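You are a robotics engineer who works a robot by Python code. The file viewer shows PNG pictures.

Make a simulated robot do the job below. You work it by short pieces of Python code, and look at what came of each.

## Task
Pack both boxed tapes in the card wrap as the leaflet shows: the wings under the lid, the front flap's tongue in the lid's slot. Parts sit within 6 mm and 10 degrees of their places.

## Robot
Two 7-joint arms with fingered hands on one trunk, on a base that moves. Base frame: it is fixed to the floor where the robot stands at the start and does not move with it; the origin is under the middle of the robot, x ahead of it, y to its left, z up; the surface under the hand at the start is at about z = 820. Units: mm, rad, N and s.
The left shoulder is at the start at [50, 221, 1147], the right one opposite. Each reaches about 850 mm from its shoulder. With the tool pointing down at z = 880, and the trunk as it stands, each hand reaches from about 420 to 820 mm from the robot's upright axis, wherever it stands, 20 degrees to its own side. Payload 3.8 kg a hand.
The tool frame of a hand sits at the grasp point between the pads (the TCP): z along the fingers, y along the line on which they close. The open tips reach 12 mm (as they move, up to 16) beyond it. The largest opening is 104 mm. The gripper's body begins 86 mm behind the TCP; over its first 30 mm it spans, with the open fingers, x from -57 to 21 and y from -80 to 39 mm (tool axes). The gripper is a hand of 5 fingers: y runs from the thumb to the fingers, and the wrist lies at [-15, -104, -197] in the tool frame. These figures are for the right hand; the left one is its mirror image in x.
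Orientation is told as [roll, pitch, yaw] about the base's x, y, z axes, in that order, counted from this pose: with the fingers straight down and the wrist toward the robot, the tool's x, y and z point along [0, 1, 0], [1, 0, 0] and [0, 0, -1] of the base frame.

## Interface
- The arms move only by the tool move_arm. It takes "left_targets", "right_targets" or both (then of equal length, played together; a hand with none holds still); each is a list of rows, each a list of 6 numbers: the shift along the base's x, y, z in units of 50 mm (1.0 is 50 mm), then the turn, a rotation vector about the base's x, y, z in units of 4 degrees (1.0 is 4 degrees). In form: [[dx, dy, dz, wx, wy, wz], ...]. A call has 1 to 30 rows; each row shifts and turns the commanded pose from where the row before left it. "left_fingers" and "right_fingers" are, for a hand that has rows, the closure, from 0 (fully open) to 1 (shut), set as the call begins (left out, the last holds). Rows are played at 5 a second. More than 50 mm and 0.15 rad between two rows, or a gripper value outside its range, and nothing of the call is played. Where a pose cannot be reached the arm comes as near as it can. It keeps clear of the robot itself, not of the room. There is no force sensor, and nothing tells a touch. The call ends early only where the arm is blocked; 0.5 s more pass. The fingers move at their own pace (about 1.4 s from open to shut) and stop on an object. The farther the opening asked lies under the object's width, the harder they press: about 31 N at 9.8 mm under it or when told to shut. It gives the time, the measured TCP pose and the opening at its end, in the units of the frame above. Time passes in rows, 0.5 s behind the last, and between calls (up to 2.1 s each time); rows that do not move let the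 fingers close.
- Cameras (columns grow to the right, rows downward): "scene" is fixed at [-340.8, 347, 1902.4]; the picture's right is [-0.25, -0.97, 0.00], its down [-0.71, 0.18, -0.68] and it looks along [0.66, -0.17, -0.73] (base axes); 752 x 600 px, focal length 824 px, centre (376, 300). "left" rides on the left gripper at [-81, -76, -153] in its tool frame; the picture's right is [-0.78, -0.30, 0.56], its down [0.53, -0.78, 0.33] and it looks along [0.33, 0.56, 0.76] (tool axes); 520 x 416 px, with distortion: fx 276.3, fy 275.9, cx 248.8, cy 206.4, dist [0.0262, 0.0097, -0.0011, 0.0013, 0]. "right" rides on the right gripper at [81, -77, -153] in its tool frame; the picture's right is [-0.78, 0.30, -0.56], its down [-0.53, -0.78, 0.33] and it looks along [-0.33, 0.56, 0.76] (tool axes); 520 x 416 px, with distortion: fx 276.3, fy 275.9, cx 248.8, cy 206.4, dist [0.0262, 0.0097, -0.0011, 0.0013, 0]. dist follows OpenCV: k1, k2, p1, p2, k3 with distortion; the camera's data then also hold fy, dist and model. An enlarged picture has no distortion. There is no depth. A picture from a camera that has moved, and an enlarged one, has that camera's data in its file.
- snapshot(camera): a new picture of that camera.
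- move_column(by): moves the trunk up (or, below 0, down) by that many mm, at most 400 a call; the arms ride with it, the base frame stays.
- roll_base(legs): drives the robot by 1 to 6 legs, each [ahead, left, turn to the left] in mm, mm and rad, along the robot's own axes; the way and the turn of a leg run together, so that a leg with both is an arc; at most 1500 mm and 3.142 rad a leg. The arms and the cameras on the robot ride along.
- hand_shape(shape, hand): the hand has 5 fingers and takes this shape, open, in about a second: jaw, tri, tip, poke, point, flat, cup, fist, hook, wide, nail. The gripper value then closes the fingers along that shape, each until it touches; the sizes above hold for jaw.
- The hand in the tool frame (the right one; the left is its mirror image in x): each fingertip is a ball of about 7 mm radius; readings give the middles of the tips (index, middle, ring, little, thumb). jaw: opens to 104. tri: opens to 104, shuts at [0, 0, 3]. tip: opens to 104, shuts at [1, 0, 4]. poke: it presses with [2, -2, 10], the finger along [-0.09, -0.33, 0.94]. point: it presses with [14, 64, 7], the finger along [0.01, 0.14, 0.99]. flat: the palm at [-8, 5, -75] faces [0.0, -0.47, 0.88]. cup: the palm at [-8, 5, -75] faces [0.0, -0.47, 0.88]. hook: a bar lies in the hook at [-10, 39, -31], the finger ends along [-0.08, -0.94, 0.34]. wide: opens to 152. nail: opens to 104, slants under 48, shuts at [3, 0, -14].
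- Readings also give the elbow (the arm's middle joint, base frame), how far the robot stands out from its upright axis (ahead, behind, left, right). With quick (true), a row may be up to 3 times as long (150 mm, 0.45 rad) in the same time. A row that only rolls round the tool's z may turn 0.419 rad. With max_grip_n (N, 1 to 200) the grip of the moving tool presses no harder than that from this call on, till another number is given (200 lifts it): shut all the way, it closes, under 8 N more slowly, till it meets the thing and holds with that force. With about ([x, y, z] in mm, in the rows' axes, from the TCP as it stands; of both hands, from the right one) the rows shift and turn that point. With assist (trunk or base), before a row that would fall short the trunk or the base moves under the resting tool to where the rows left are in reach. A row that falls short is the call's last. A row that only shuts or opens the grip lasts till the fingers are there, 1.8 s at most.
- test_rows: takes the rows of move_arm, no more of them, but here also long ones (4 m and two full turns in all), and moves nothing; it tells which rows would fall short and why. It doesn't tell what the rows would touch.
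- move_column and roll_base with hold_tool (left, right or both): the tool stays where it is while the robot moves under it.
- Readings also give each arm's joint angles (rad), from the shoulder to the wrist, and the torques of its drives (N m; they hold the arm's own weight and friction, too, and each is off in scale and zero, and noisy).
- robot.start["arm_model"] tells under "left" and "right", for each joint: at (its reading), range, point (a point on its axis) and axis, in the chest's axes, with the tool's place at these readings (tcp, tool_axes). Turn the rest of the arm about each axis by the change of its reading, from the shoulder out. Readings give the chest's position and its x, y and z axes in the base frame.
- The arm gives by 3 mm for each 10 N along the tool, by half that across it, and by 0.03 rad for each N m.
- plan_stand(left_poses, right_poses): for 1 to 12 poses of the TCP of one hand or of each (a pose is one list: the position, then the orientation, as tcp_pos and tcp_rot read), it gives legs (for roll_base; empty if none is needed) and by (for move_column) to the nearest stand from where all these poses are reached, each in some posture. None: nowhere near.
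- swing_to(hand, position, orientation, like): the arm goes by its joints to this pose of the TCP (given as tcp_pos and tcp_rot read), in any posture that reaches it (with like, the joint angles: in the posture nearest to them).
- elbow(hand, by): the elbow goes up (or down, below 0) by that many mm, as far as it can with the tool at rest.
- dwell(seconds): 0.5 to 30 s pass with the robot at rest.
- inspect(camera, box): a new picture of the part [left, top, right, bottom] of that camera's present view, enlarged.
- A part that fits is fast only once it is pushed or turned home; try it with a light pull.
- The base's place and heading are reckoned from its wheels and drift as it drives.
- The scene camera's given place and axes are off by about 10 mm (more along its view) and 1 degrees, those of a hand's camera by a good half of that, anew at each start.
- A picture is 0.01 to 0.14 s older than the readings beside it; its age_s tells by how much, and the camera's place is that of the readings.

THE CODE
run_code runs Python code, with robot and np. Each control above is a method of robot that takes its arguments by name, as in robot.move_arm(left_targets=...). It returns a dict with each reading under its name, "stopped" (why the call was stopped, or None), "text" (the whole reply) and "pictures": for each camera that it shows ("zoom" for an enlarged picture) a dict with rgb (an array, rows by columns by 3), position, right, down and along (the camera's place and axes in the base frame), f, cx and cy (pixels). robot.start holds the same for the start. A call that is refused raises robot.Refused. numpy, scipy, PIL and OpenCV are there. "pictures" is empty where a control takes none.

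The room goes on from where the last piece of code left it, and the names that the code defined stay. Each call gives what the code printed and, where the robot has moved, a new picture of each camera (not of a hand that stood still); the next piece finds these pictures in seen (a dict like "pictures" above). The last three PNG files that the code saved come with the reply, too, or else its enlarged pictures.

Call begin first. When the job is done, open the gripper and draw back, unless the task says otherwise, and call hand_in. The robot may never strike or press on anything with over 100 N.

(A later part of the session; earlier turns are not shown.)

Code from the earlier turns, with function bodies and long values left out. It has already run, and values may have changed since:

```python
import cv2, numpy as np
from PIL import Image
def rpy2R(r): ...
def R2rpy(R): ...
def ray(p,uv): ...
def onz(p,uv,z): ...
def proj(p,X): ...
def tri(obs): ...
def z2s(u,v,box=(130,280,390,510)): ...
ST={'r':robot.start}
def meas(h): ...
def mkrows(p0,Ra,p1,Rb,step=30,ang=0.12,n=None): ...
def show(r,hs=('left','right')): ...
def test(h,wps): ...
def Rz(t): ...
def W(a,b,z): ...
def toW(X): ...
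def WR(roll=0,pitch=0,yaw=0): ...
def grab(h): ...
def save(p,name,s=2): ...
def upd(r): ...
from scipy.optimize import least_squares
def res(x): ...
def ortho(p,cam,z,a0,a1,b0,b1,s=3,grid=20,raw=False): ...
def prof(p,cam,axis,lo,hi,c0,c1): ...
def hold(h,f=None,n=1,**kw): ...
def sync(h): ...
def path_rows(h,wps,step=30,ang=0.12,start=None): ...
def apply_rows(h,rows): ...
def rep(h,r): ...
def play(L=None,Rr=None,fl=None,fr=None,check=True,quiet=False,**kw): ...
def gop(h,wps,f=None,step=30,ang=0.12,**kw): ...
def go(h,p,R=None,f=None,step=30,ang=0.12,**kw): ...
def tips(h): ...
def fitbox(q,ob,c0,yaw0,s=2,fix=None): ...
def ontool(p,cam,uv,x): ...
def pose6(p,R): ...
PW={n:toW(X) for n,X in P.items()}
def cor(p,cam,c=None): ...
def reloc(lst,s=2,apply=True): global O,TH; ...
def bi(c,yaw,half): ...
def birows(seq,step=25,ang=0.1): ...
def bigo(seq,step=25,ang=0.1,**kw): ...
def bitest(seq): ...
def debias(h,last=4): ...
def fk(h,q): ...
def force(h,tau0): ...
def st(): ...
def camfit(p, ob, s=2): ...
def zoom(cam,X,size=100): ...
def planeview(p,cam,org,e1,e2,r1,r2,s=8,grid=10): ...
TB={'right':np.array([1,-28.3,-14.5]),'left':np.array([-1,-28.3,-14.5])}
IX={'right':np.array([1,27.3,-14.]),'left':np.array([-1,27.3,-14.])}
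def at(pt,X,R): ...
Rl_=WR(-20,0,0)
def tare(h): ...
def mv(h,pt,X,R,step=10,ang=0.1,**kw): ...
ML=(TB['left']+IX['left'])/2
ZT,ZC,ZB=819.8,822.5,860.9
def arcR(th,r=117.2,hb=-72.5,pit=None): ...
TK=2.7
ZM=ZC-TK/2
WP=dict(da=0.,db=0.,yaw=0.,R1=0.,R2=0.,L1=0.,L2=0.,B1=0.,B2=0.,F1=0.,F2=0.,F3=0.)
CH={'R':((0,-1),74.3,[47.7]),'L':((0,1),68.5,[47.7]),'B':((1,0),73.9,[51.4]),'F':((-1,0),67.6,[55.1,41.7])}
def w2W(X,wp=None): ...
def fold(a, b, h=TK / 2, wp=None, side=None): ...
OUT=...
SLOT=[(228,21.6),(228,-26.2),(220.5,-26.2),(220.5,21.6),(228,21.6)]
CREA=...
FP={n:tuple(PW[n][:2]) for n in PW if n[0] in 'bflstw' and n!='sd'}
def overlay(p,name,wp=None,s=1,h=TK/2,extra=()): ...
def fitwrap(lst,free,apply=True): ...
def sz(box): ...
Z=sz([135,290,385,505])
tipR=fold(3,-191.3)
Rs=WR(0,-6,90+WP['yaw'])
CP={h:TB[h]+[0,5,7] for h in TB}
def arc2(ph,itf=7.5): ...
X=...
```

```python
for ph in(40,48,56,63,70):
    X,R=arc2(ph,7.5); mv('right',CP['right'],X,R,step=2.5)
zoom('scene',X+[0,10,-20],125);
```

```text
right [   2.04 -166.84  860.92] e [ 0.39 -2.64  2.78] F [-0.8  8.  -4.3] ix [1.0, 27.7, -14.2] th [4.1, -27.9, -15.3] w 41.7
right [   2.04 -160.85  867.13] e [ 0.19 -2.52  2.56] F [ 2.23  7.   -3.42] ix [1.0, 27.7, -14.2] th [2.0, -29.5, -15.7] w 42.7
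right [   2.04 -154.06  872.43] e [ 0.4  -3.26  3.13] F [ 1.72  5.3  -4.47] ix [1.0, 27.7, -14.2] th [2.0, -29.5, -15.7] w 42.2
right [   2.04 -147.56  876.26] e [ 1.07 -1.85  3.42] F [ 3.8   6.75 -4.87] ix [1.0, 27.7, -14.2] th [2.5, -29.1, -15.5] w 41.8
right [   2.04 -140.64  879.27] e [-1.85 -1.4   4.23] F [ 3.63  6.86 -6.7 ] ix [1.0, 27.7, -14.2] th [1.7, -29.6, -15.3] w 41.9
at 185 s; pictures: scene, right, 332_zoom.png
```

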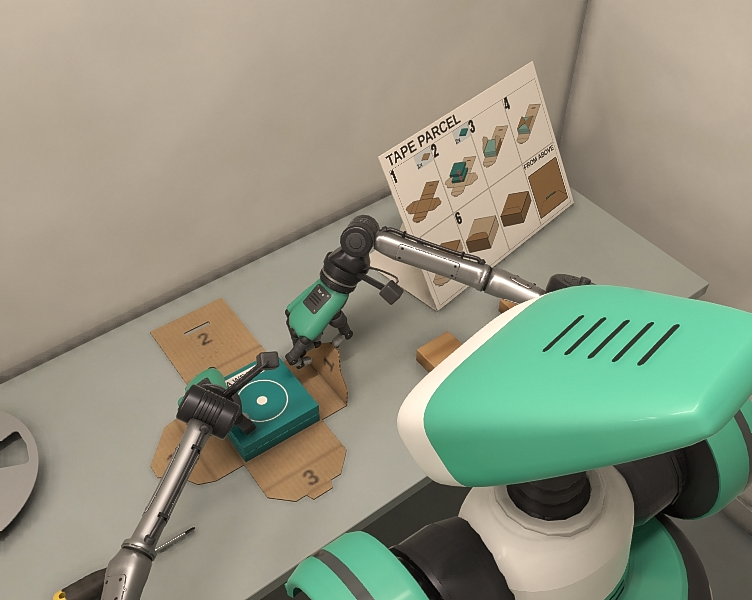

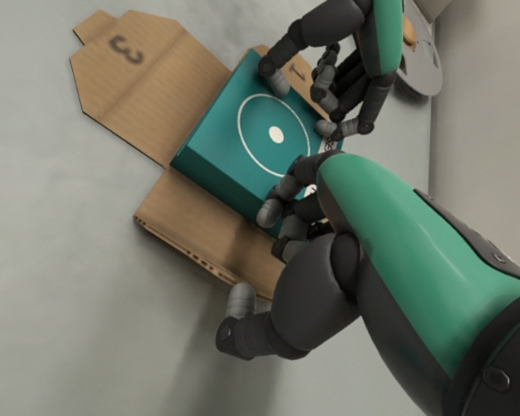

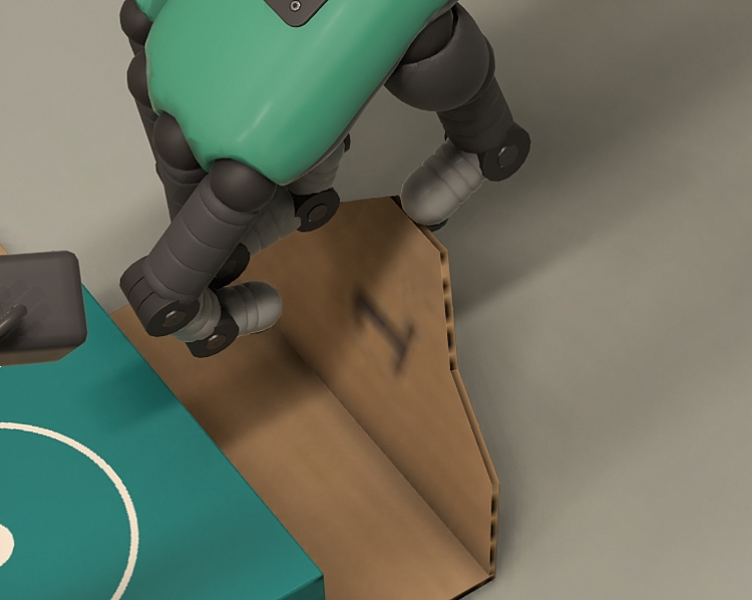

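```python
X,R=arc2(68,-10); mv('right',CP['right'],X,R,step=3)
mv('right',CP['right'],X+[0,-30,15],R,step=10)
Z=sz([240,320,365,440]); pr=grab('right'); save(pr,'a.png')
```

```text
right [   2.04 -149.21  894.73] e [ 1.17 -0.88  0.36] F [1.51 0.9  1.24] ix [1.0, 27.7, -14.2] th [1.7, -29.6, -15.3] w 41.9
right [   2.04 -179.21  909.73] e [ 1.23 -0.77 -0.24] F [ 3.57  2.16 -1.06] ix [1.0, 27.7, -14.2] th [1.7, -29.6, -15.3] w 41.9
at 188 s; pictures: scene, right, a.png
```

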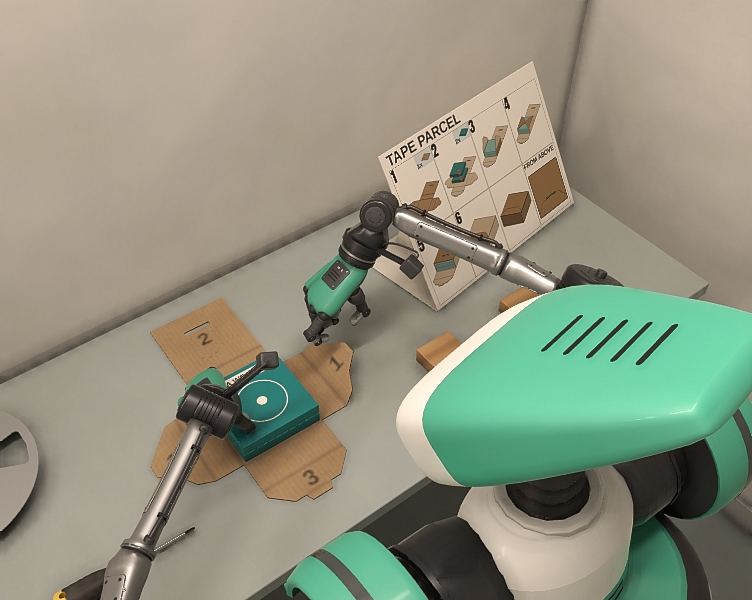

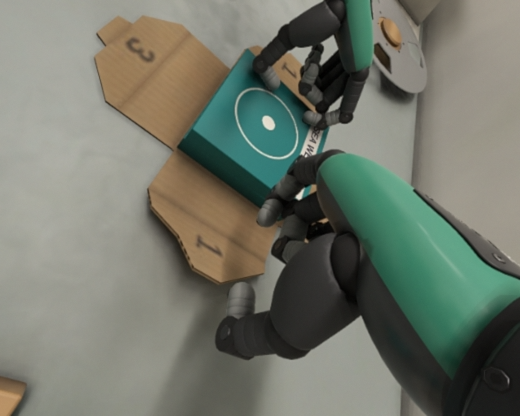

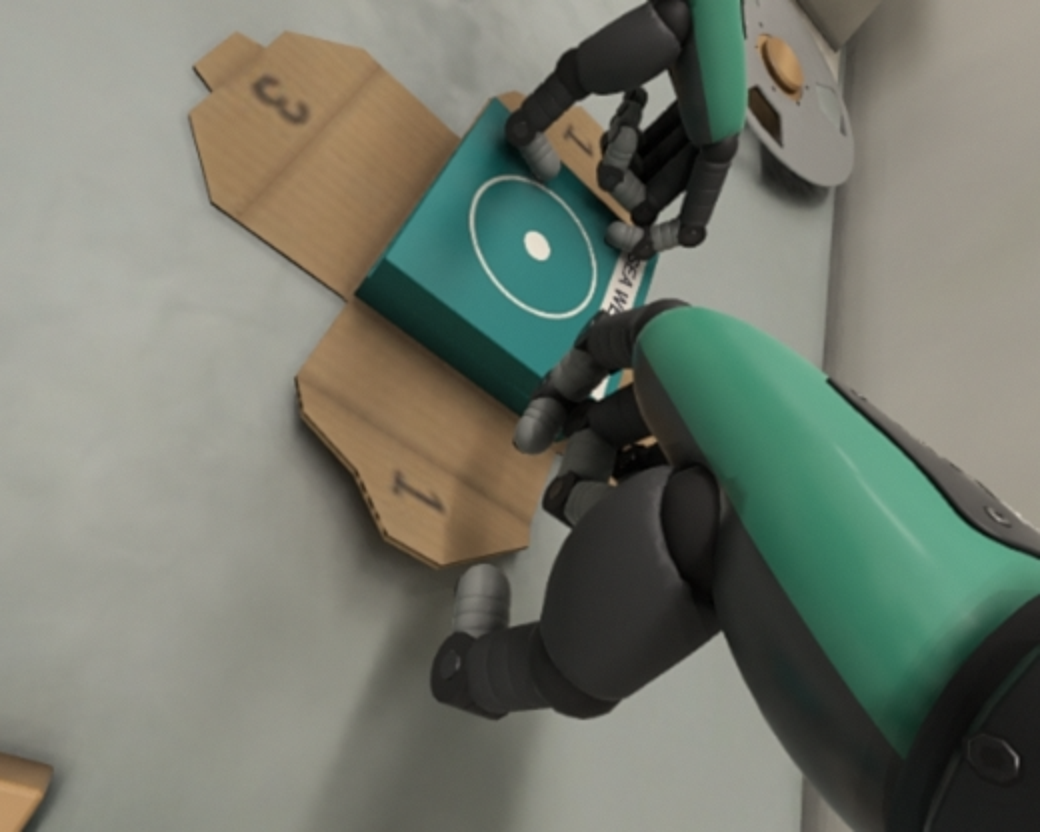

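```python
WP['R2']=35
fitwrap([(pr,2,dict(bNR=(349,302),wR_f=(297,376),wR_e=(303,409),wR_d=(356,471),wR_c=(385,534),wR_b=(442,564),wR_a=(528,545),f_a=(212,201),f_b=(190,115),t_b=(194,67),t_c=(238,33),f_c=(287,31),f_d=(364,49)))],['da','db','yaw','R1','R2'])
overlay(Z,'a.png')
```

```text
{'da': -3.0, 'db': 4.9, 'yaw': -1.0, 'R1': -0.7, 'R2': 40.3} res mm [-0.8 -0.9 -0.8 -0.7  0.5  1.4  0.5 -0.1  0.7 -0.3 -1.3 -0.2  0.6 -0.2  0.3  0.9 -0.1 -0.7  0.7 -0.3 -0.1  0.  -0.3  0.7 -0.3  0.6]
at 188 s; pictures: a.png
```

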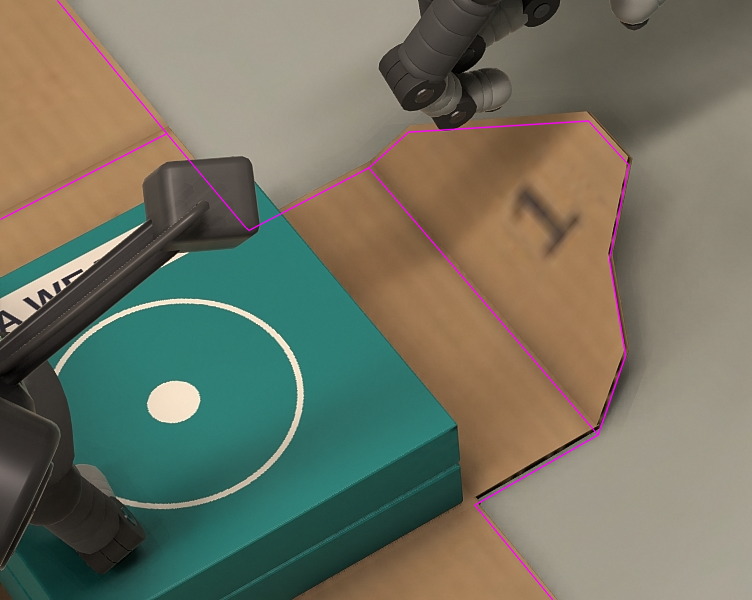

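```python
WP['R1']=0
MR=(TB['right']+IX['right'])/2
gop('left',[at(ML,(3,48,900),Rl_)],step=8,quiet=True)
RsL=WR(0,-6,-90-1); Rh=WR(20,0,0)
play(L=path_rows('left',[at(TB['left'],(3,215,900),RsL)],step=20),Rr=path_rows('right',[at(MR,(0,-150,940),WR(10,0,45)),at(MR,(0,-40,910),Rh)],step=20))
Z=sz([135,290,385,505]); overlay(Z,'b.png'); pl=grab('left'); overlay(pl,'a.png',s=2)
```

```text
t 194.0 stop None left W [  2.54 184.51 890.6 ] e [-0.95 -0.82  2.06] er [-0.13  0.06 -0.1 ] w 42.7 q [ 1.18  0.86 -0.94  1.24  1.91 -1.45 -1.32]
t 194.0 stop None right W [  0.93 -36.3  896.3 ] e [ 0.43 -0.23  0.03] er [-0.   -0.06  0.  ] w 41.9 q [ 1.05  0.46 -1.02  1.78  0.6  -1.28  1.17]
at 194 s; pictures: scene, right, left, b.png, a.png
```

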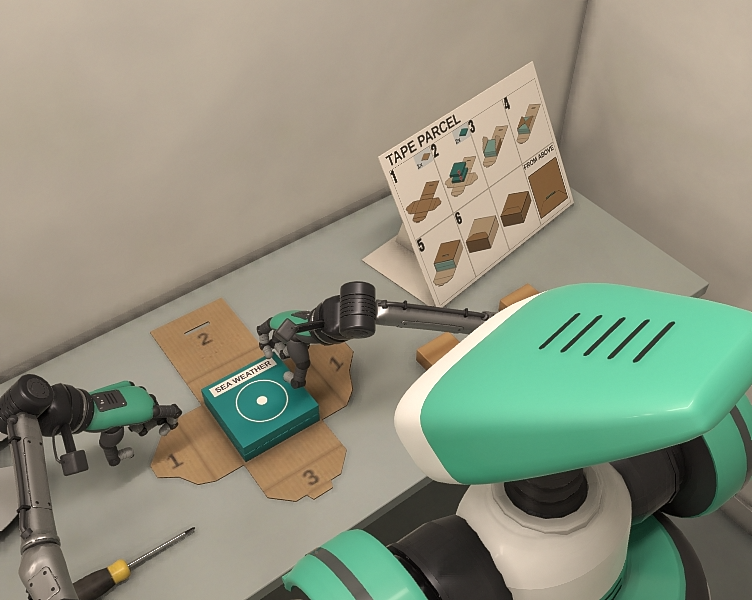

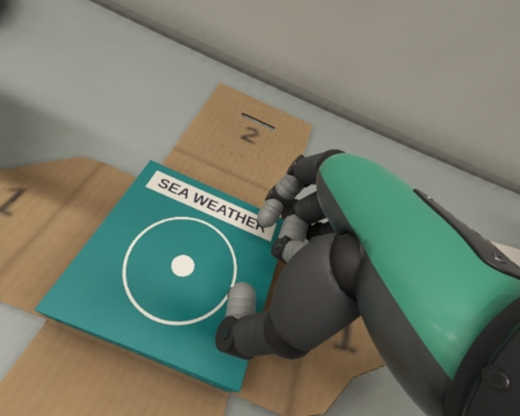

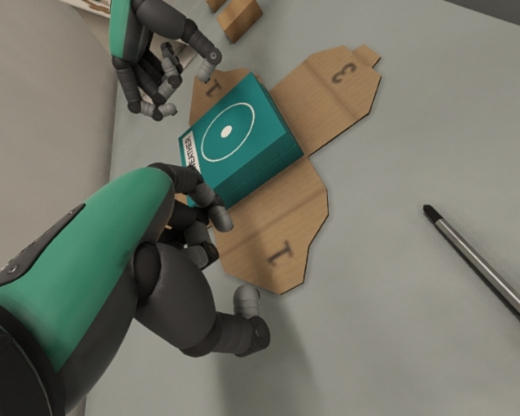

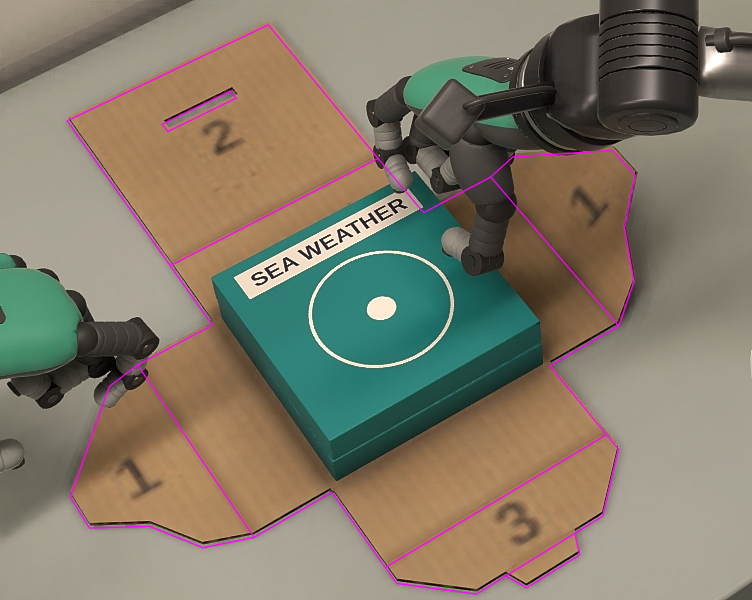

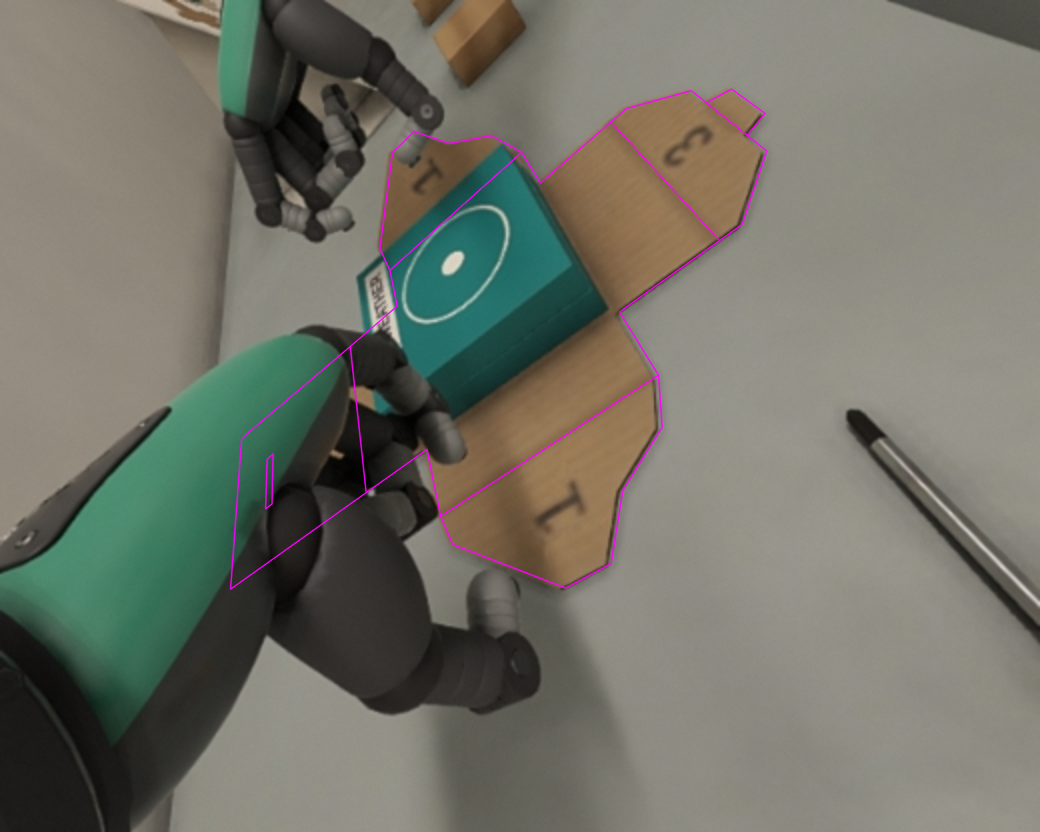

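```python
fitwrap([(Z,1,dict(lidR=(267,22),lidL=(68,119),bFL=(211,322),bNL=(331,488),wL_b=(70,489),wL_c=(90,522),wL_e=(204,542),wL_f=(253,533),f_d=(398,579),t_c=(527,583),f_a=(616,444),bNR=(549,359),wR_b=(614,147),wR_c=(636,172)))],['da','db','yaw','R2'])
fitbox(cor(Z,'scene'),dict(FL=(213,275),NL=(331,440),NR=(540,322),c=(381,308)),[3,0,861],0,s=1,fix=860.9); print('base centre',w2W([3.2,-2.9,0]))
mv('right',MR,(2,-25,876),Rh); tare('right'); mv('right',MR,(2,-25,859),Rh,step=3)
tipL=fold(3,185.2); print(tipL); RsL=WR(0,-6,-90+WP['yaw'])
mv('left',TB['left'],(tipL[0],tipL[1]+16,834),RsL,step=12); tare('left')
mv('left',TB['left'],(tipL[0],tipL[1]+16,825),RsL,step=3)
mv('left',TB['left'],(tipL[0],tipL[1]+5,825),RsL,step=3)
mv('left',TB['left'],(tipL[0],tipL[1]-0.5,825),RsL,step=2); zoom('left',tipL,110);
```

```text
{'da': -0.5, 'db': 3.5, 'yaw': -0.9, 'R2': 38.3} res mm [ 0.3 -0.5 -0.9 -1.2  0.5 -0.7  0.  -0.   0.2  1.9 -0.3  0.6 -0.2  0.2  0.3 -0.3 -0.7 -0.5 -0.7 -0.3  0.8 -0.1  0.5  1.1  0.1 -0.4  0.2 -0.3]
box [  3.49  -1.24 860.89] [ 0.01 -0.03 -1.28] res [-0.51  0.78 -1.42 -0.2   0.43 -0.63  1.57  0.01 -0.03  0.11 -0.24]
base centre [2.72 0.65 0.  ]
right [  2 -25 876] e [0.17 0.43 0.53] F [ 2.43  5.27 -2.95] ix [1.0, 27.7, -14.2] th [1.7, -29.6, -15.3] w 41.9
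right [  2 -25 859] e [ 0.63 -0.53 12.13] F [  2.33   1.21 -16.14] ix [1.8, 27.9, -13.7] th [2.2, -27.7, -15.2] w 42.3
[  5.6  188.72 822.5 ]
left [  5.6  204.72 834.  ] e [0.66 1.26 0.56] F [-4.35  2.51  5.5 ] ix [-1.7, 28.0, -14.1] th [-1.6, -28.8, -14.7] w 42.7
left [  5.6  204.72 825.  ] e [1.64 0.74 2.06] F [ 1.18 -0.87 -1.94] ix [-1.7, 28.0, -14.1] th [-2.0, -27.8, -15.7] w 42.7
left [  5.6  193.72 825.  ] e [ 0.37 -0.76  2.96] F [ 1.34 -3.05 -2.  ] ix [-1.7, 28.0, -14.1] th [-1.7, -29.2, -13.2] w 41.9
left [  5.6  188.22 825.  ] e [1.26 4.26 2.56] F [-0.07 -9.12 -3.29] ix [-1.7, 28.0, -14.1] th [-2.0, -31.3, -15.3] w 42.6
at 202 s; pictures: scene, right, left, 361_zoom.png
```

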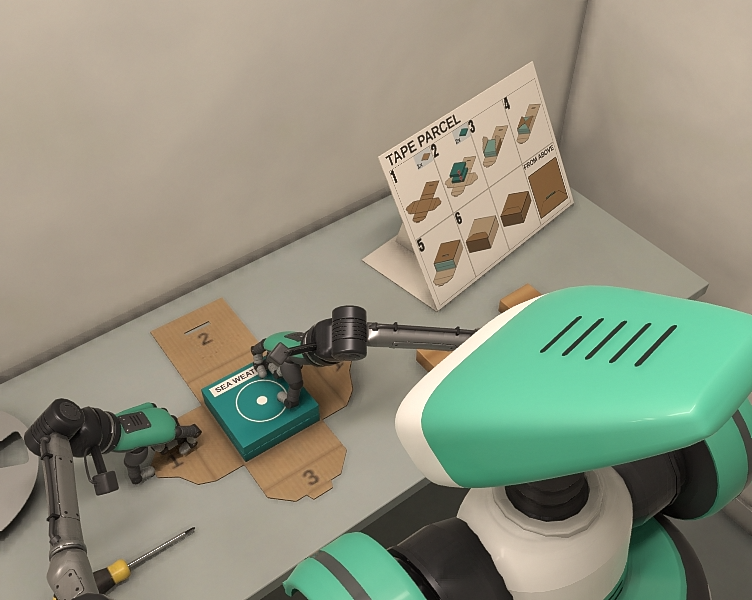

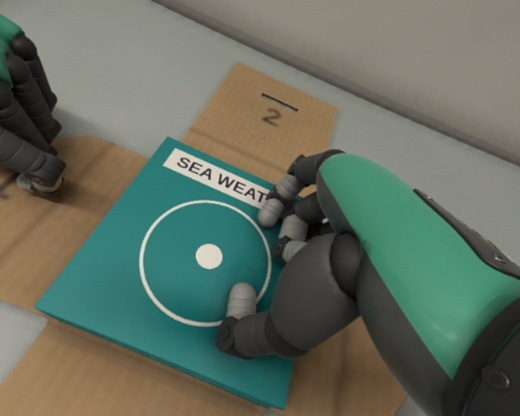

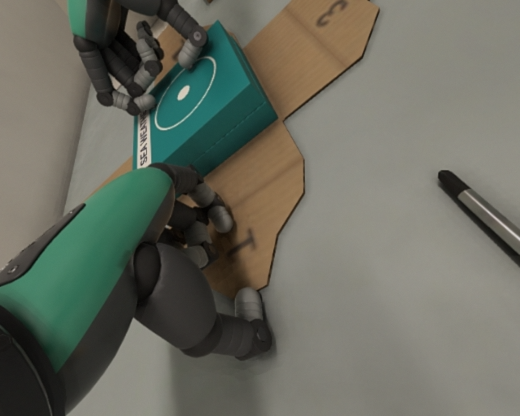

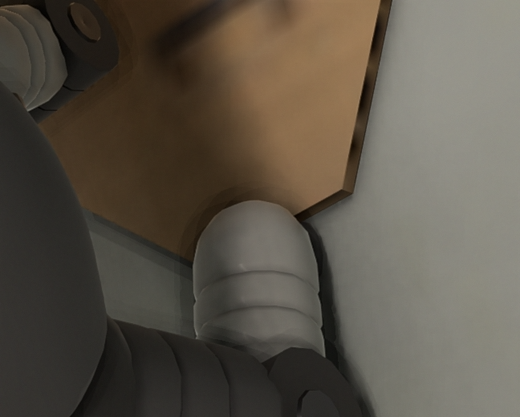

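```python
def arc2L(ph,itf=6.5):
    t=np.radians(ph); r=69.0-itf
    return np.array([tipL[0]-1.1*(1-np.cos(t)),119.7+r*np.cos(t),821.2+r*np.sin(t)]),WR(0,-6+0.15*ph,-90+WP['yaw'])
for ph in(6,12,18,25,32,40,48,56,63,70):
    X,R=arc2L(ph,6.5 if ph<30 else 7.5); mv('left',CP['left'],X,R,step=2.5)
zoom('right',X+[0,-10,-20],200);
X,R=arc2L(68,-10); mv('left',CP['left'],X,R,step=3)
mv('left',CP['left'],X+[0,30,15],R,step=10)
mv('right',MR,(2,-25,900),Rh,step=6)
Z=sz([135,290,385,505]); WP['L2']=40; overlay(Z,'a.png')
```

```text
left [  5.59 181.86 827.73] e [2.8  4.59 0.97] F [ -4.09 -10.58   1.31] ix [-1.7, 28.0, -14.1] th [-1.7, -28.5, -15.6] w 42.3
left [  5.58 180.83 834.19] e [3.06 3.79 2.88] F [-4.07 -8.72  0.55] ix [-1.7, 28.0, -14.1] th [-3.3, -27.9, -14.7] w 42.3
left [  5.55 179.14 840.51] e [2.33 3.86 2.33] F [-3.98 -8.23  0.07] ix [-1.7, 28.0, -14.1] th [-2.9, -29.5, -15.6] w 42.4
left [  5.5  176.34 847.61] e [0.56 4.82 1.77] F [ -2.94 -10.89  -1.21] ix [-1.7, 28.0, -14.1] th [-2.7, -30.0, -15.0] w 42.4
left [  5.43 171.85 853.79] e [1.71 4.81 3.82] F [ -3.21 -10.18  -2.89] ix [-1.7, 28.0, -14.1] th [-4.1, -28.0, -16.5] w 42.4
left [  5.34 166.81 860.73] e [0.71 4.3  3.17] F [ -2.75 -10.89  -6.66] ix [-1.7, 28.0, -14.1] th [-3.1, -29.2, -15.2] w 42.5
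left [  5.24 160.85 866.9 ] e [3.63 2.39 5.38] F [ -0.57 -10.96  -7.9 ] ix [-1.7, 28.0, -14.1] th [-3.7, -28.2, -15.1] w 42.4
left [  5.11 154.09 872.19] e [1.25 1.79 5.28] F [ 1.99 -9.63 -9.97] ix [-1.7, 28.0, -14.1] th [-3.1, -29.2, -15.3] w 41.8
left [  5.   147.62 876.  ] e [0.28 1.93 6.99] F [  6.58  -9.18 -10.95] ix [-1.7, 28.0, -14.1] th [-2.1, -27.6, -14.8] w 41.8
left [  4.88 140.73 878.99] e [-0.58  0.93  7.51] F [  7.02  -8.27 -12.76] ix [-1.7, 28.0, -14.1] th [-2.1, -27.6, -14.8] w 41.8
left [  4.91 149.29 894.45] e [ 3.59 -1.22  2.44] F [ 3.44 -2.35 -0.34] ix [-1.7, 28.0, -14.1] th [-0.8, -28.2, -15.5] w 42.4
left [  4.91 179.29 909.45] e [ 2.13 -3.35  1.54] F [ 3.92 -2.11 -0.69] ix [-1.7, 28.0, -14.1] th [-0.8, -28.2, -15.5] w 42.4
right [  2 -25 900] e [ 1.07 -1.04  1.73] F [0.9  0.84 0.38] ix [0.2, 28.8, -13.9] th [1.0, -29.0, -15.4] w 41.5
at 218 s; pictures: scene, right, left, a.png
```

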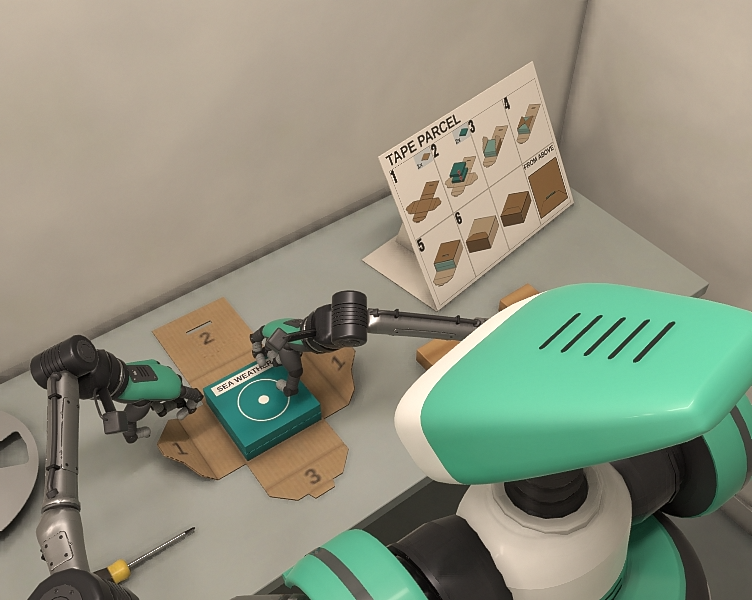

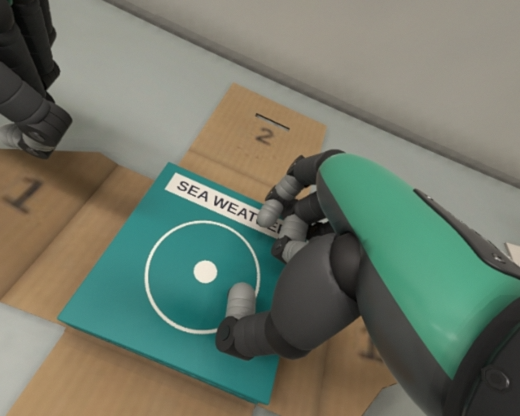

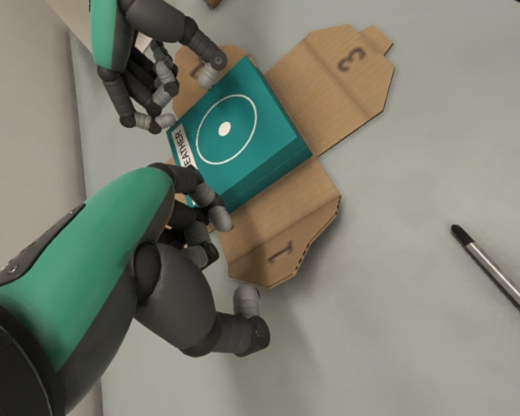

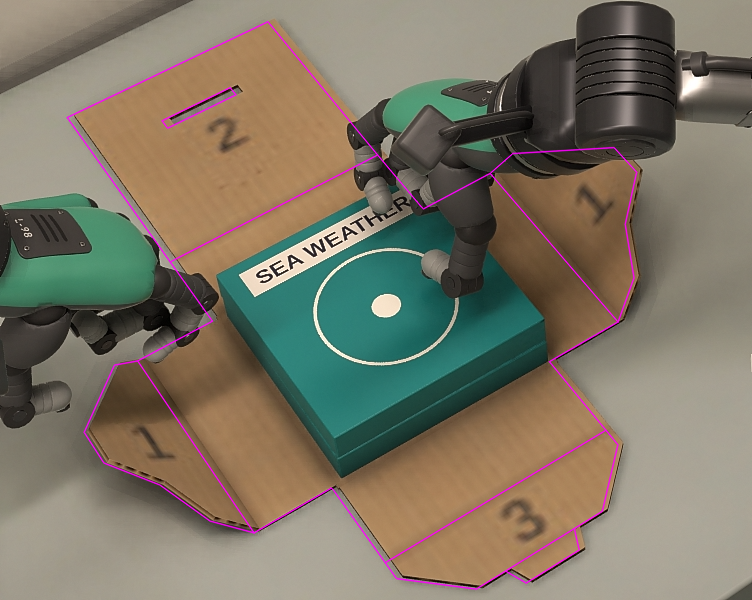

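```python
fitwrap([(Z,1,dict(lidR=(275,19),lidL=(76,116),bFL=(217,320),bNL=(337,486),wL_b=(89,428),wL_c=(111,459),wL_f=(258,529),f_d=(403,576),t_c=(532,580),f_a=(621,442),bNR=(554,358),wR_c=(641,169),wR_f=(622,319)))],['da','db','yaw','R2','L2'])
fitbox(cor(Z,'scene'),dict(FL=(218,272),NL=(336,437),NR=(545,319),c=(386,305)),[3,0,861],0,s=1,fix=860.9); print('base centre',w2W([3.2,-2.9,0]))
pr=grab('right')
Image.fromarray(ortho(pr,'right',ZT,180,400,-120,120,s=3)).save('a.png')
Zw=sz([60,230,260,390]); Image.fromarray(ortho(Zw,'scene',ZT,180,400,-120,160,s=3)).save('b.png')
CI={h:IX[h]+[0,-5,7] for h in IX}
e=fold(265,-2.5); print(e)
R=WR(0,6,0)
rows=path_rows('right',[at(CI['right'],(e[0]+8,e[1],900),R),at(CI['right'],(e[0]+8,e[1],819),R)],step=500,ang=3)
print(robot.test_rows(right_targets=rows)['text'])
```

```text
{'da': -1.2, 'db': 0.0, 'yaw': -1.1, 'R2': 39.6, 'L2': 40.2} res mm [-0.6  0.1 -1.7 -1.1  0.5 -1.1 -0.2 -0.3  0.7  0.1 -0.7 -0.1  0.6  0.3 -0.5 -0.2 -0.6  0.2  1.1  0.1  0.8  0.7 -0.1  0.4  0.7  0.6]
box [  3.56  -4.54 860.9 ] [ 0.01 -0.03 -1.32] res [-0.41  0.85 -1.26 -0.42  0.21 -0.51  1.52  0.09 -0.02  0.09 -0.27]
base centre [ 2.03 -2.86  0.  ]
[263.79  -7.67 822.5 ]
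right hand would fall short: row 1, 2 (row 1: the arm is stretched; short by 83.0 mm and 0.122 rad; no clear posture reaches the last pose from here; it does with the base 100.0 mm ahead and 0.0 to the left and the trunk moved by -150.0; with assist the robot looks for a place from which the rows are in reach)
right fingertips at the last pose, as now bent (base frame): [[718.0, 436.0, 827.0], [695.0, 415.0, 863.0], [700.0, 400.0, 871.0], [704.0, 389.0, 879.0], [665.0, 414.0, 834.0]]
at 218 s; pictures: scene, a.png, b.png
```

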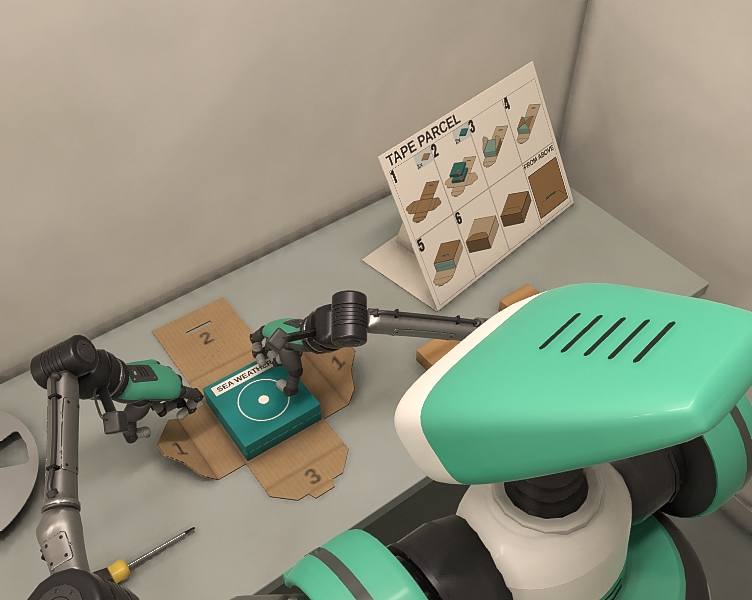

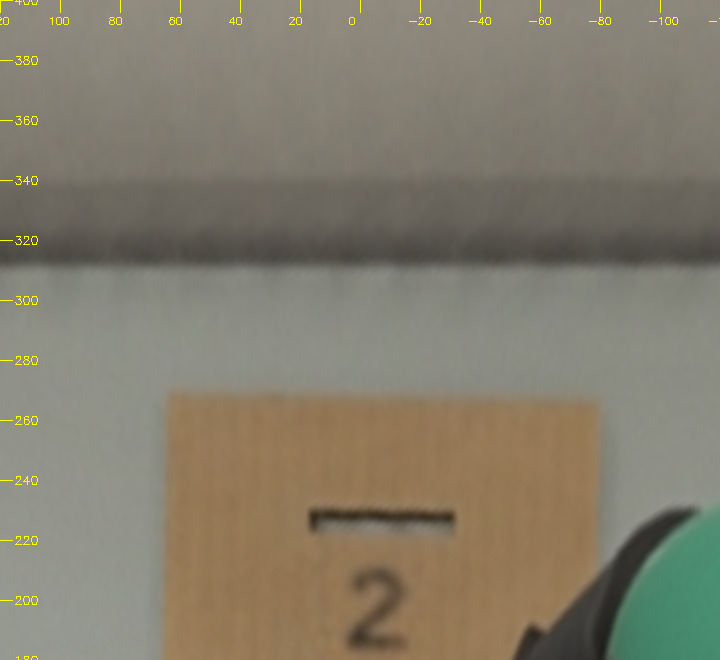

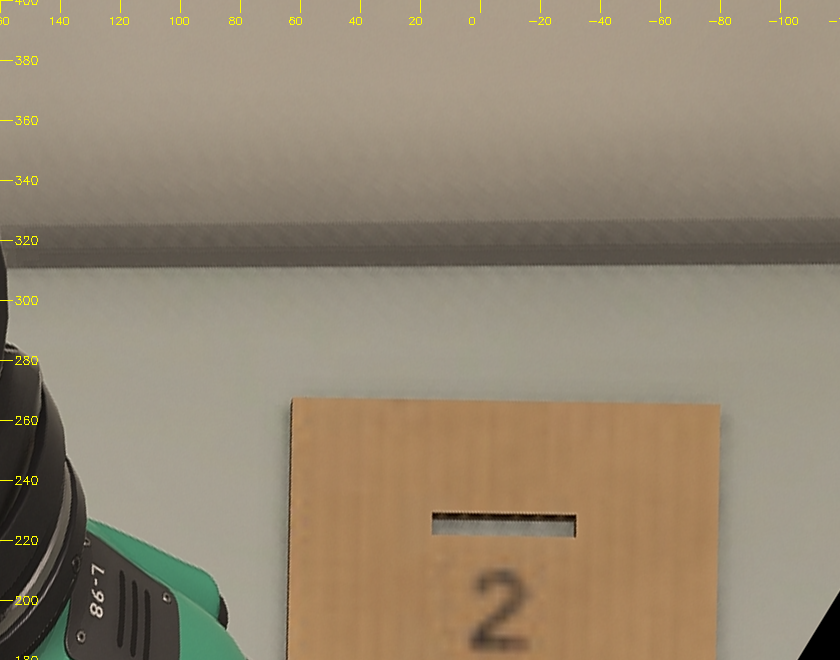

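```python
play(L=path_rows('left',[(W(40,150,960),WR(0,0,-80))],step=25),Rr=path_rows('right',[(W(-20,-190,960),WR(15,0,20))],step=25))
upd(robot.hand_shape(shape='tip',hand='left')); hold('left',0.3); print(ST['r']['left_fingertips'])
Rd=WR(-8,0,-91); TM=np.array([0,0,3.3])
gop('left',[at(TM,(108,-4,930),Rd),at(TM,(108,-4,838),Rd)],step=20); tare('left'); print(tips('left'))
for z in(832,828,824): mv('left',TM,(108,-4,z),Rd,step=3)
```

```text
t 220.2 stop None left W [ 41.78 147.4  961.9 ] e [ 1.78 -2.6   1.9 ] er [-0.05 -0.36 -0.27] w 42.4 q [ 1.38  0.76 -0.99  1.24  1.76 -1.45 -0.98]
t 220.2 stop None right W [ -22.47 -190.78  962.  ] e [-2.47 -0.78  2.  ] er [-0.03  0.29 -0.29] w 41.5 q [ 1.08  0.91 -0.82  1.91  1.21 -1.22  0.54]
[[-1.0, 43.3, 3.4], [7.9, -3.9, -48.0], [25.0, -6.9, -55.9], [36.9, -7.7, -62.8], [-0.1, -42.5, 3.0]]
Traceback (most recent call last):
  File "code54", line 5, in <module>
    gop('left',[at(TM,(108,-4,930),Rd),at(TM,(108,-4,838),Rd)],step=20); tare('left'); print(tips('left'))
    ~~~^^^^^^^^^^^^^^^^^^^^^^^^^^^^^^^^^^^^^^^^^^^^^^^^^^^^^^^^^^^^^^^^
  File "code17", line 47, in gop
    return play(L=rows,fl=f,**kw) if h=='left' else play(Rr=rows,fr=f,**kw)
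           ~~~~^^^^^^^^^^^^^^^^^^
  File "code17", line 30, in play
    if 'fall short' in t or 'in reach' not in t: raise RuntimeError(t)
                                                 ^^^^^^^^^^^^^^^^^^^^^
RuntimeError: left hand would fall short: row 8, 9, 12, 14 (row 8: the arm is stretched; short by 19.0 mm and 0.017 rad; the last pose is in reach with the trunk moved by -200.0 mm; with assist the robot looks for a place from which the rows are in reach)
left fingertips at the last pose, as now bent (base frame): [[576.0, 333.0, 838.0], [572.0, 383.0, 888.0], [587.0, 392.0, 894.0], [599.0, 398.0, 898.0], [544.0, 413.0, 839.0]]
at 222 s; pictures: scene, right, left
```

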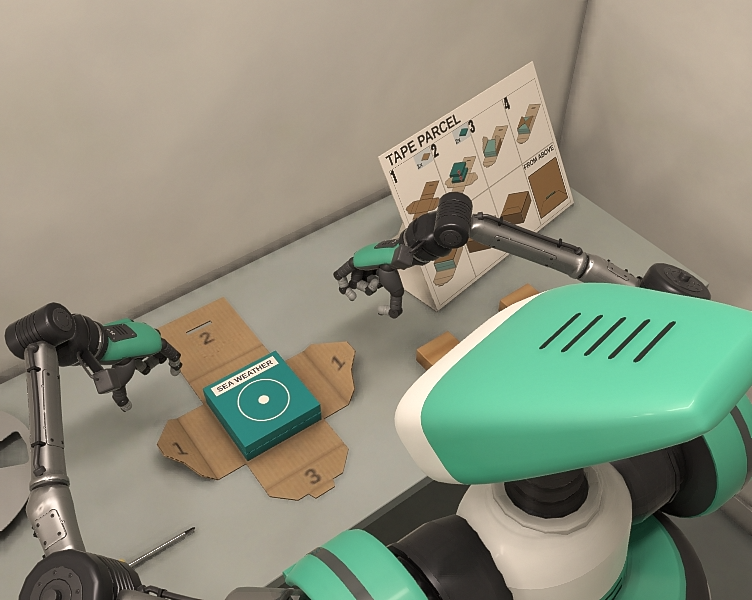

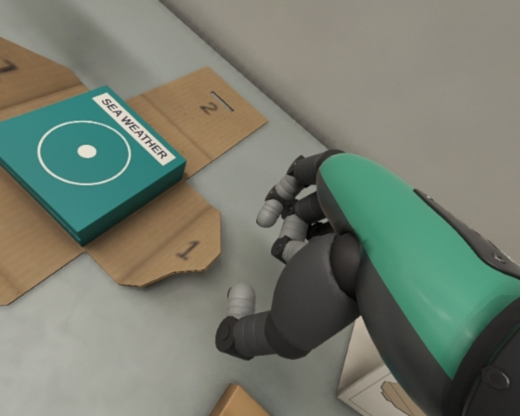

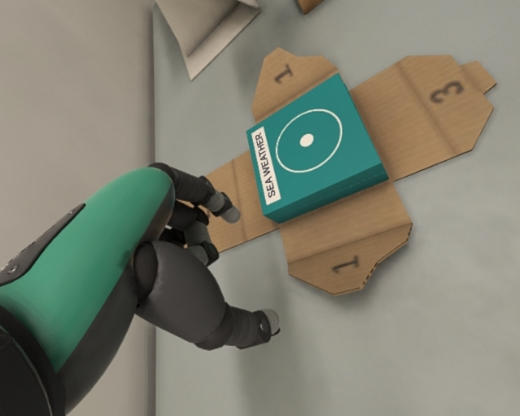

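```python
r=upd(robot.roll_base(legs=[[70,15,0]])); print(r['stopped'],r['robot x, y, heading'],toW([*r['robot x, y, heading'][:2],0]),r['stands out'],toW(r['chest position']))
sync('left');sync('right')
play(L=path_rows('left',[(W(30,130,960),WR(0,0,-60))],step=25),Rr=path_rows('right',[(W(-10,-150,960),WR(10,0,30))],step=25))
pl=grab('left');pr=grab('right'); overlay(pl,'a.png',s=2); overlay(pr,'b.png',s=2)
print(robot.plan_stand(left_poses=[pose6(*at(CI['left'],(238,-8,819),WR(0,6,0))),pose6(*at(TM,(108,-4,828),Rd))])['text'])
```

```text
None [27.3, 115.5, 0.38] [-481.48  -34.83    0.  ] [653.0, 377.0, 479.0, 517.0] [-468.39  -35.48 1154.4 ]
t 225.2 stop None left W [ 29.1 130.5 959.9] e [-0.9  0.5 -0.1] er [ 0.1  -0.4  -0.04] w 72.2 q [ 1.23  1.06 -0.97  1.87  1.59 -1.18 -0.32]
t 225.2 stop None right W [ -11.06 -149.67  961.9 ] e [-1.06  0.33  1.9 ] er [-0.04 -0.22  0.14] w 41.5 q [ 1.06  0.96 -0.83  2.12  1.21 -1.25  0.5 ]
legs: [[75.0, 0.0, 0.0]]
by: -100.0
at 225 s; pictures: scene, right, left, a.png, b.png
```

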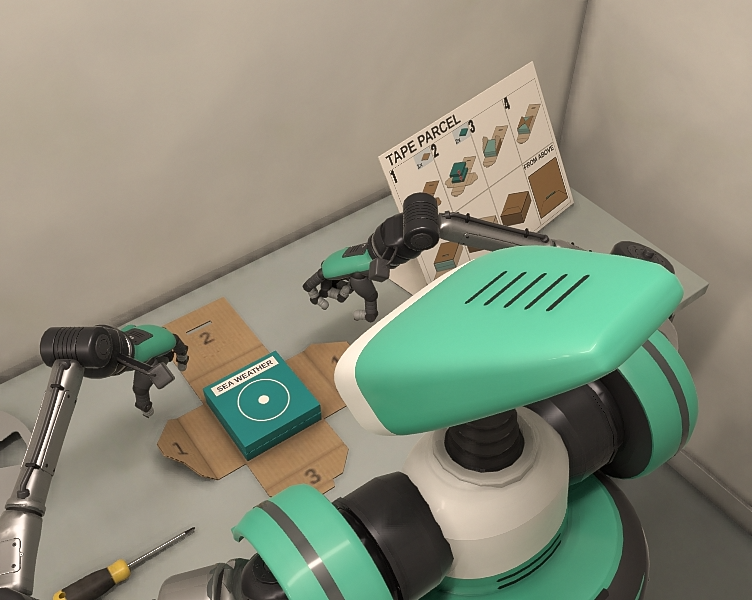

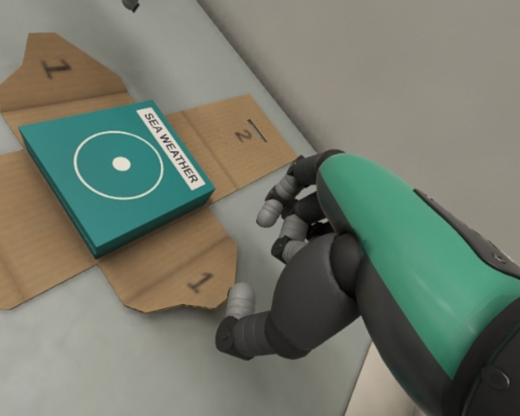

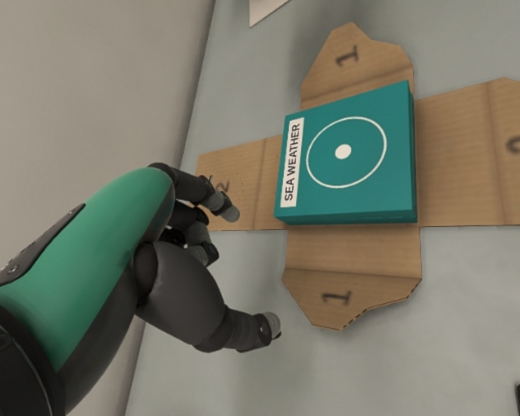

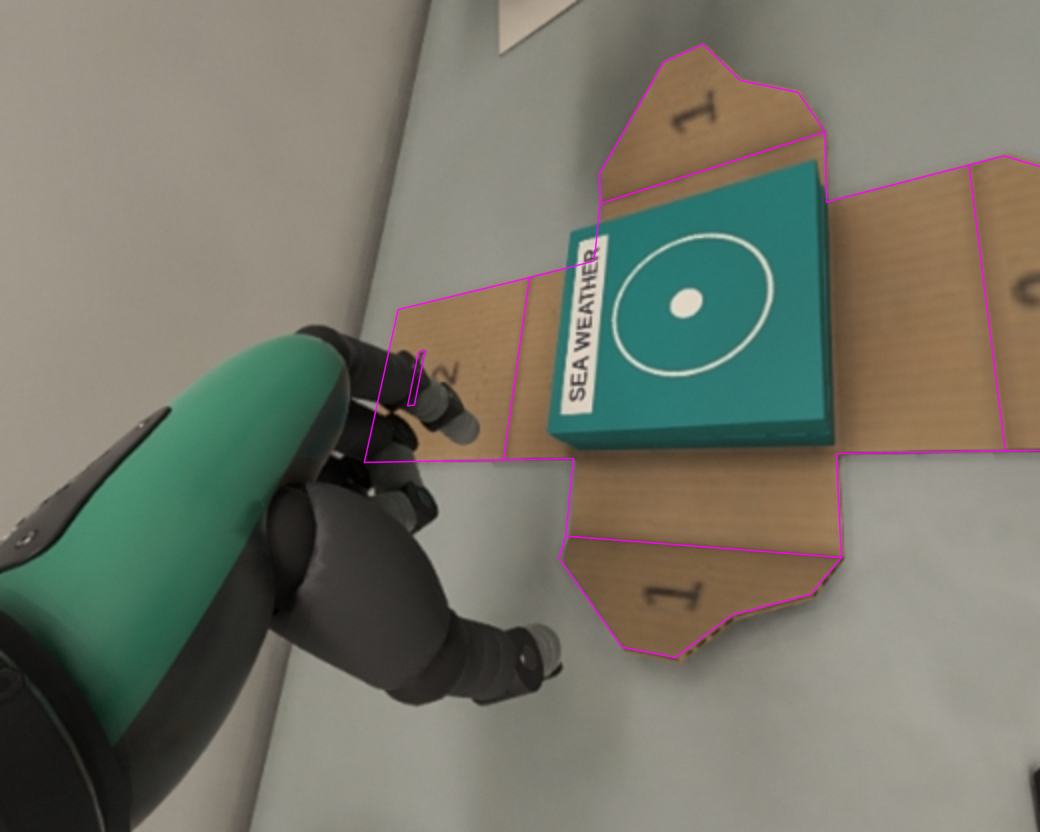

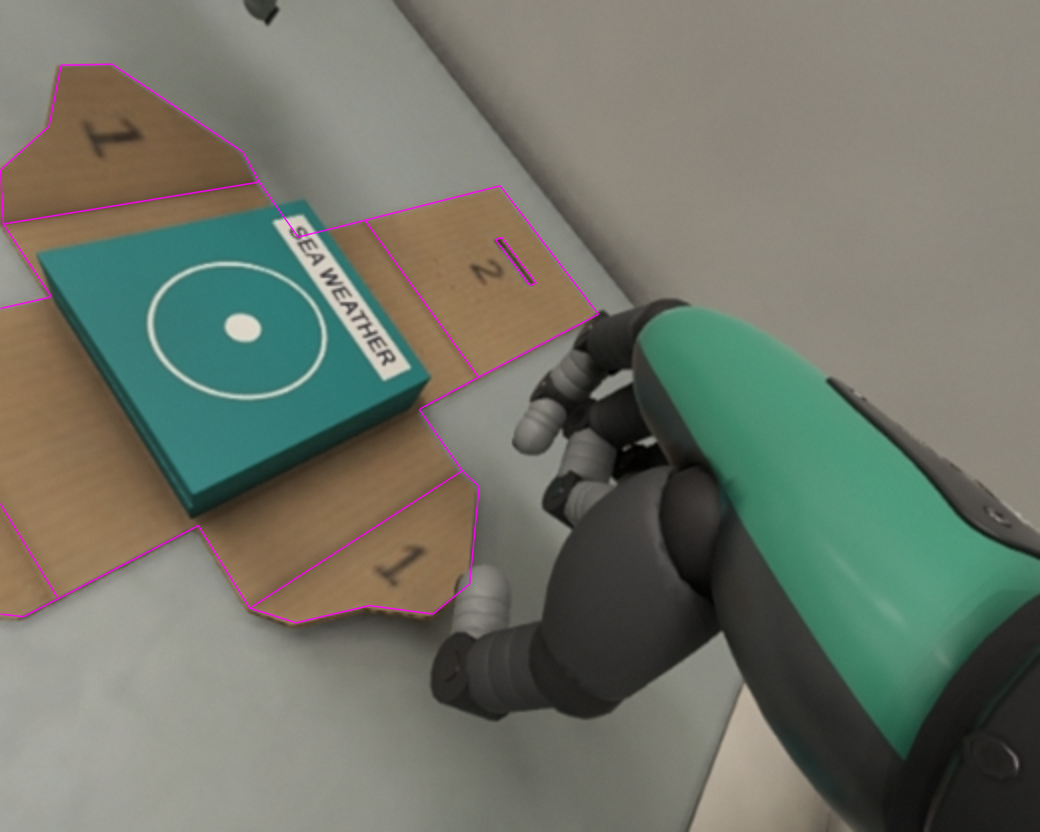

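```python
def tst(h,wps):
    rows=path_rows(h,wps,step=2000,ang=3); print(robot.test_rows(**{h+'_targets':rows})['text'].split('\n')[0])
for h in('left','right'):
  for a_ in(238,215,195):
    print(h,a_,end=' '); tst(h,[at(CI[h],(a_,10 if h=='left' else -30,880),WR(0,5,0)),at(CI[h],(a_,10 if h=='left' else -30,819),WR(0,5,0))]) if h=='left' else print()
gop('left',[at(TM,(108,-4,930),Rd),at(TM,(108,-4,838),Rd)],step=20); tare('left'); print(tips('left'))
for z in(832,828,824): mv('left',TM,(108,-4,z),Rd,step=3)
```

```text
left 238 every row is in reach
left 215 every row is in reach
left 195 every row is in reach
right 238 
right 215 
right 195 
t 228.3 stop None left W [109.68  -3.77 843.4 ] e [1.22 0.23 2.13] er [-0.17 -0.15  0.13] w 72.2 q [ 1.34  0.26 -1.12  0.8   1.71 -1.38 -1.13]
[[108.54 -48.07 840.16]
 [124.12   0.05 889.86]
 [142.18   2.79 895.34]
 [154.92   3.41 900.55]
 [110.18  40.52 840.57]]
left [108  -4 832] e [ 0.79 -0.78  1.13] F [-0.09 -0.79 -0.42] ix [0.0, 44.3, 3.4] th [0.2, -44.3, 2.7] w 72.2
left [108  -4 828] e [ 0.2  -1.4   3.33] F [-0.3   0.24 -4.13] ix [0.0, 44.3, 3.4] th [0.2, -44.3, 2.7] w 72.2
left [108  -4 824] e [ 0.61 -0.7   6.83] F [ 0.64  0.58 -9.97] ix [0.0, 44.3, 3.4] th [0.0, -44.7, 2.9] w 76.5
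at 231 s; pictures: scene, left
```

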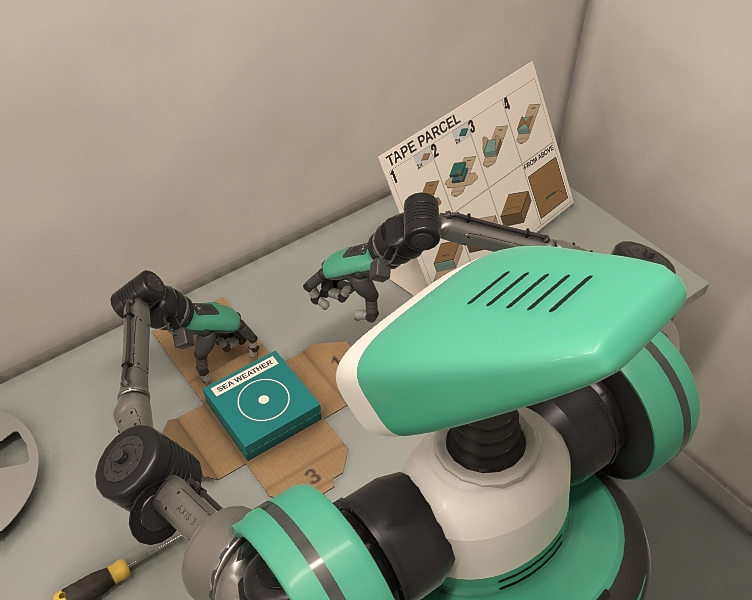

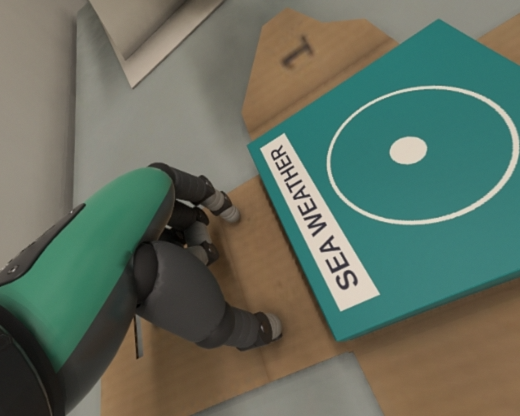

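```python
mv('left',TM,(94,-4,824),Rd,step=2.5)
pr=grab('right'); wp=dict(WP); wp['da']-=10; overlay(pr,'a.png',wp,s=2)
```

```text
left [ 94  -4 824] e [1.88 0.01 6.93] F [-4.25  0.58 -9.19] ix [-0.5, 41.9, 4.2] th [4.5, -41.5, 1.6] w 68.2
at 232 s; pictures: scene, left, a.png
```

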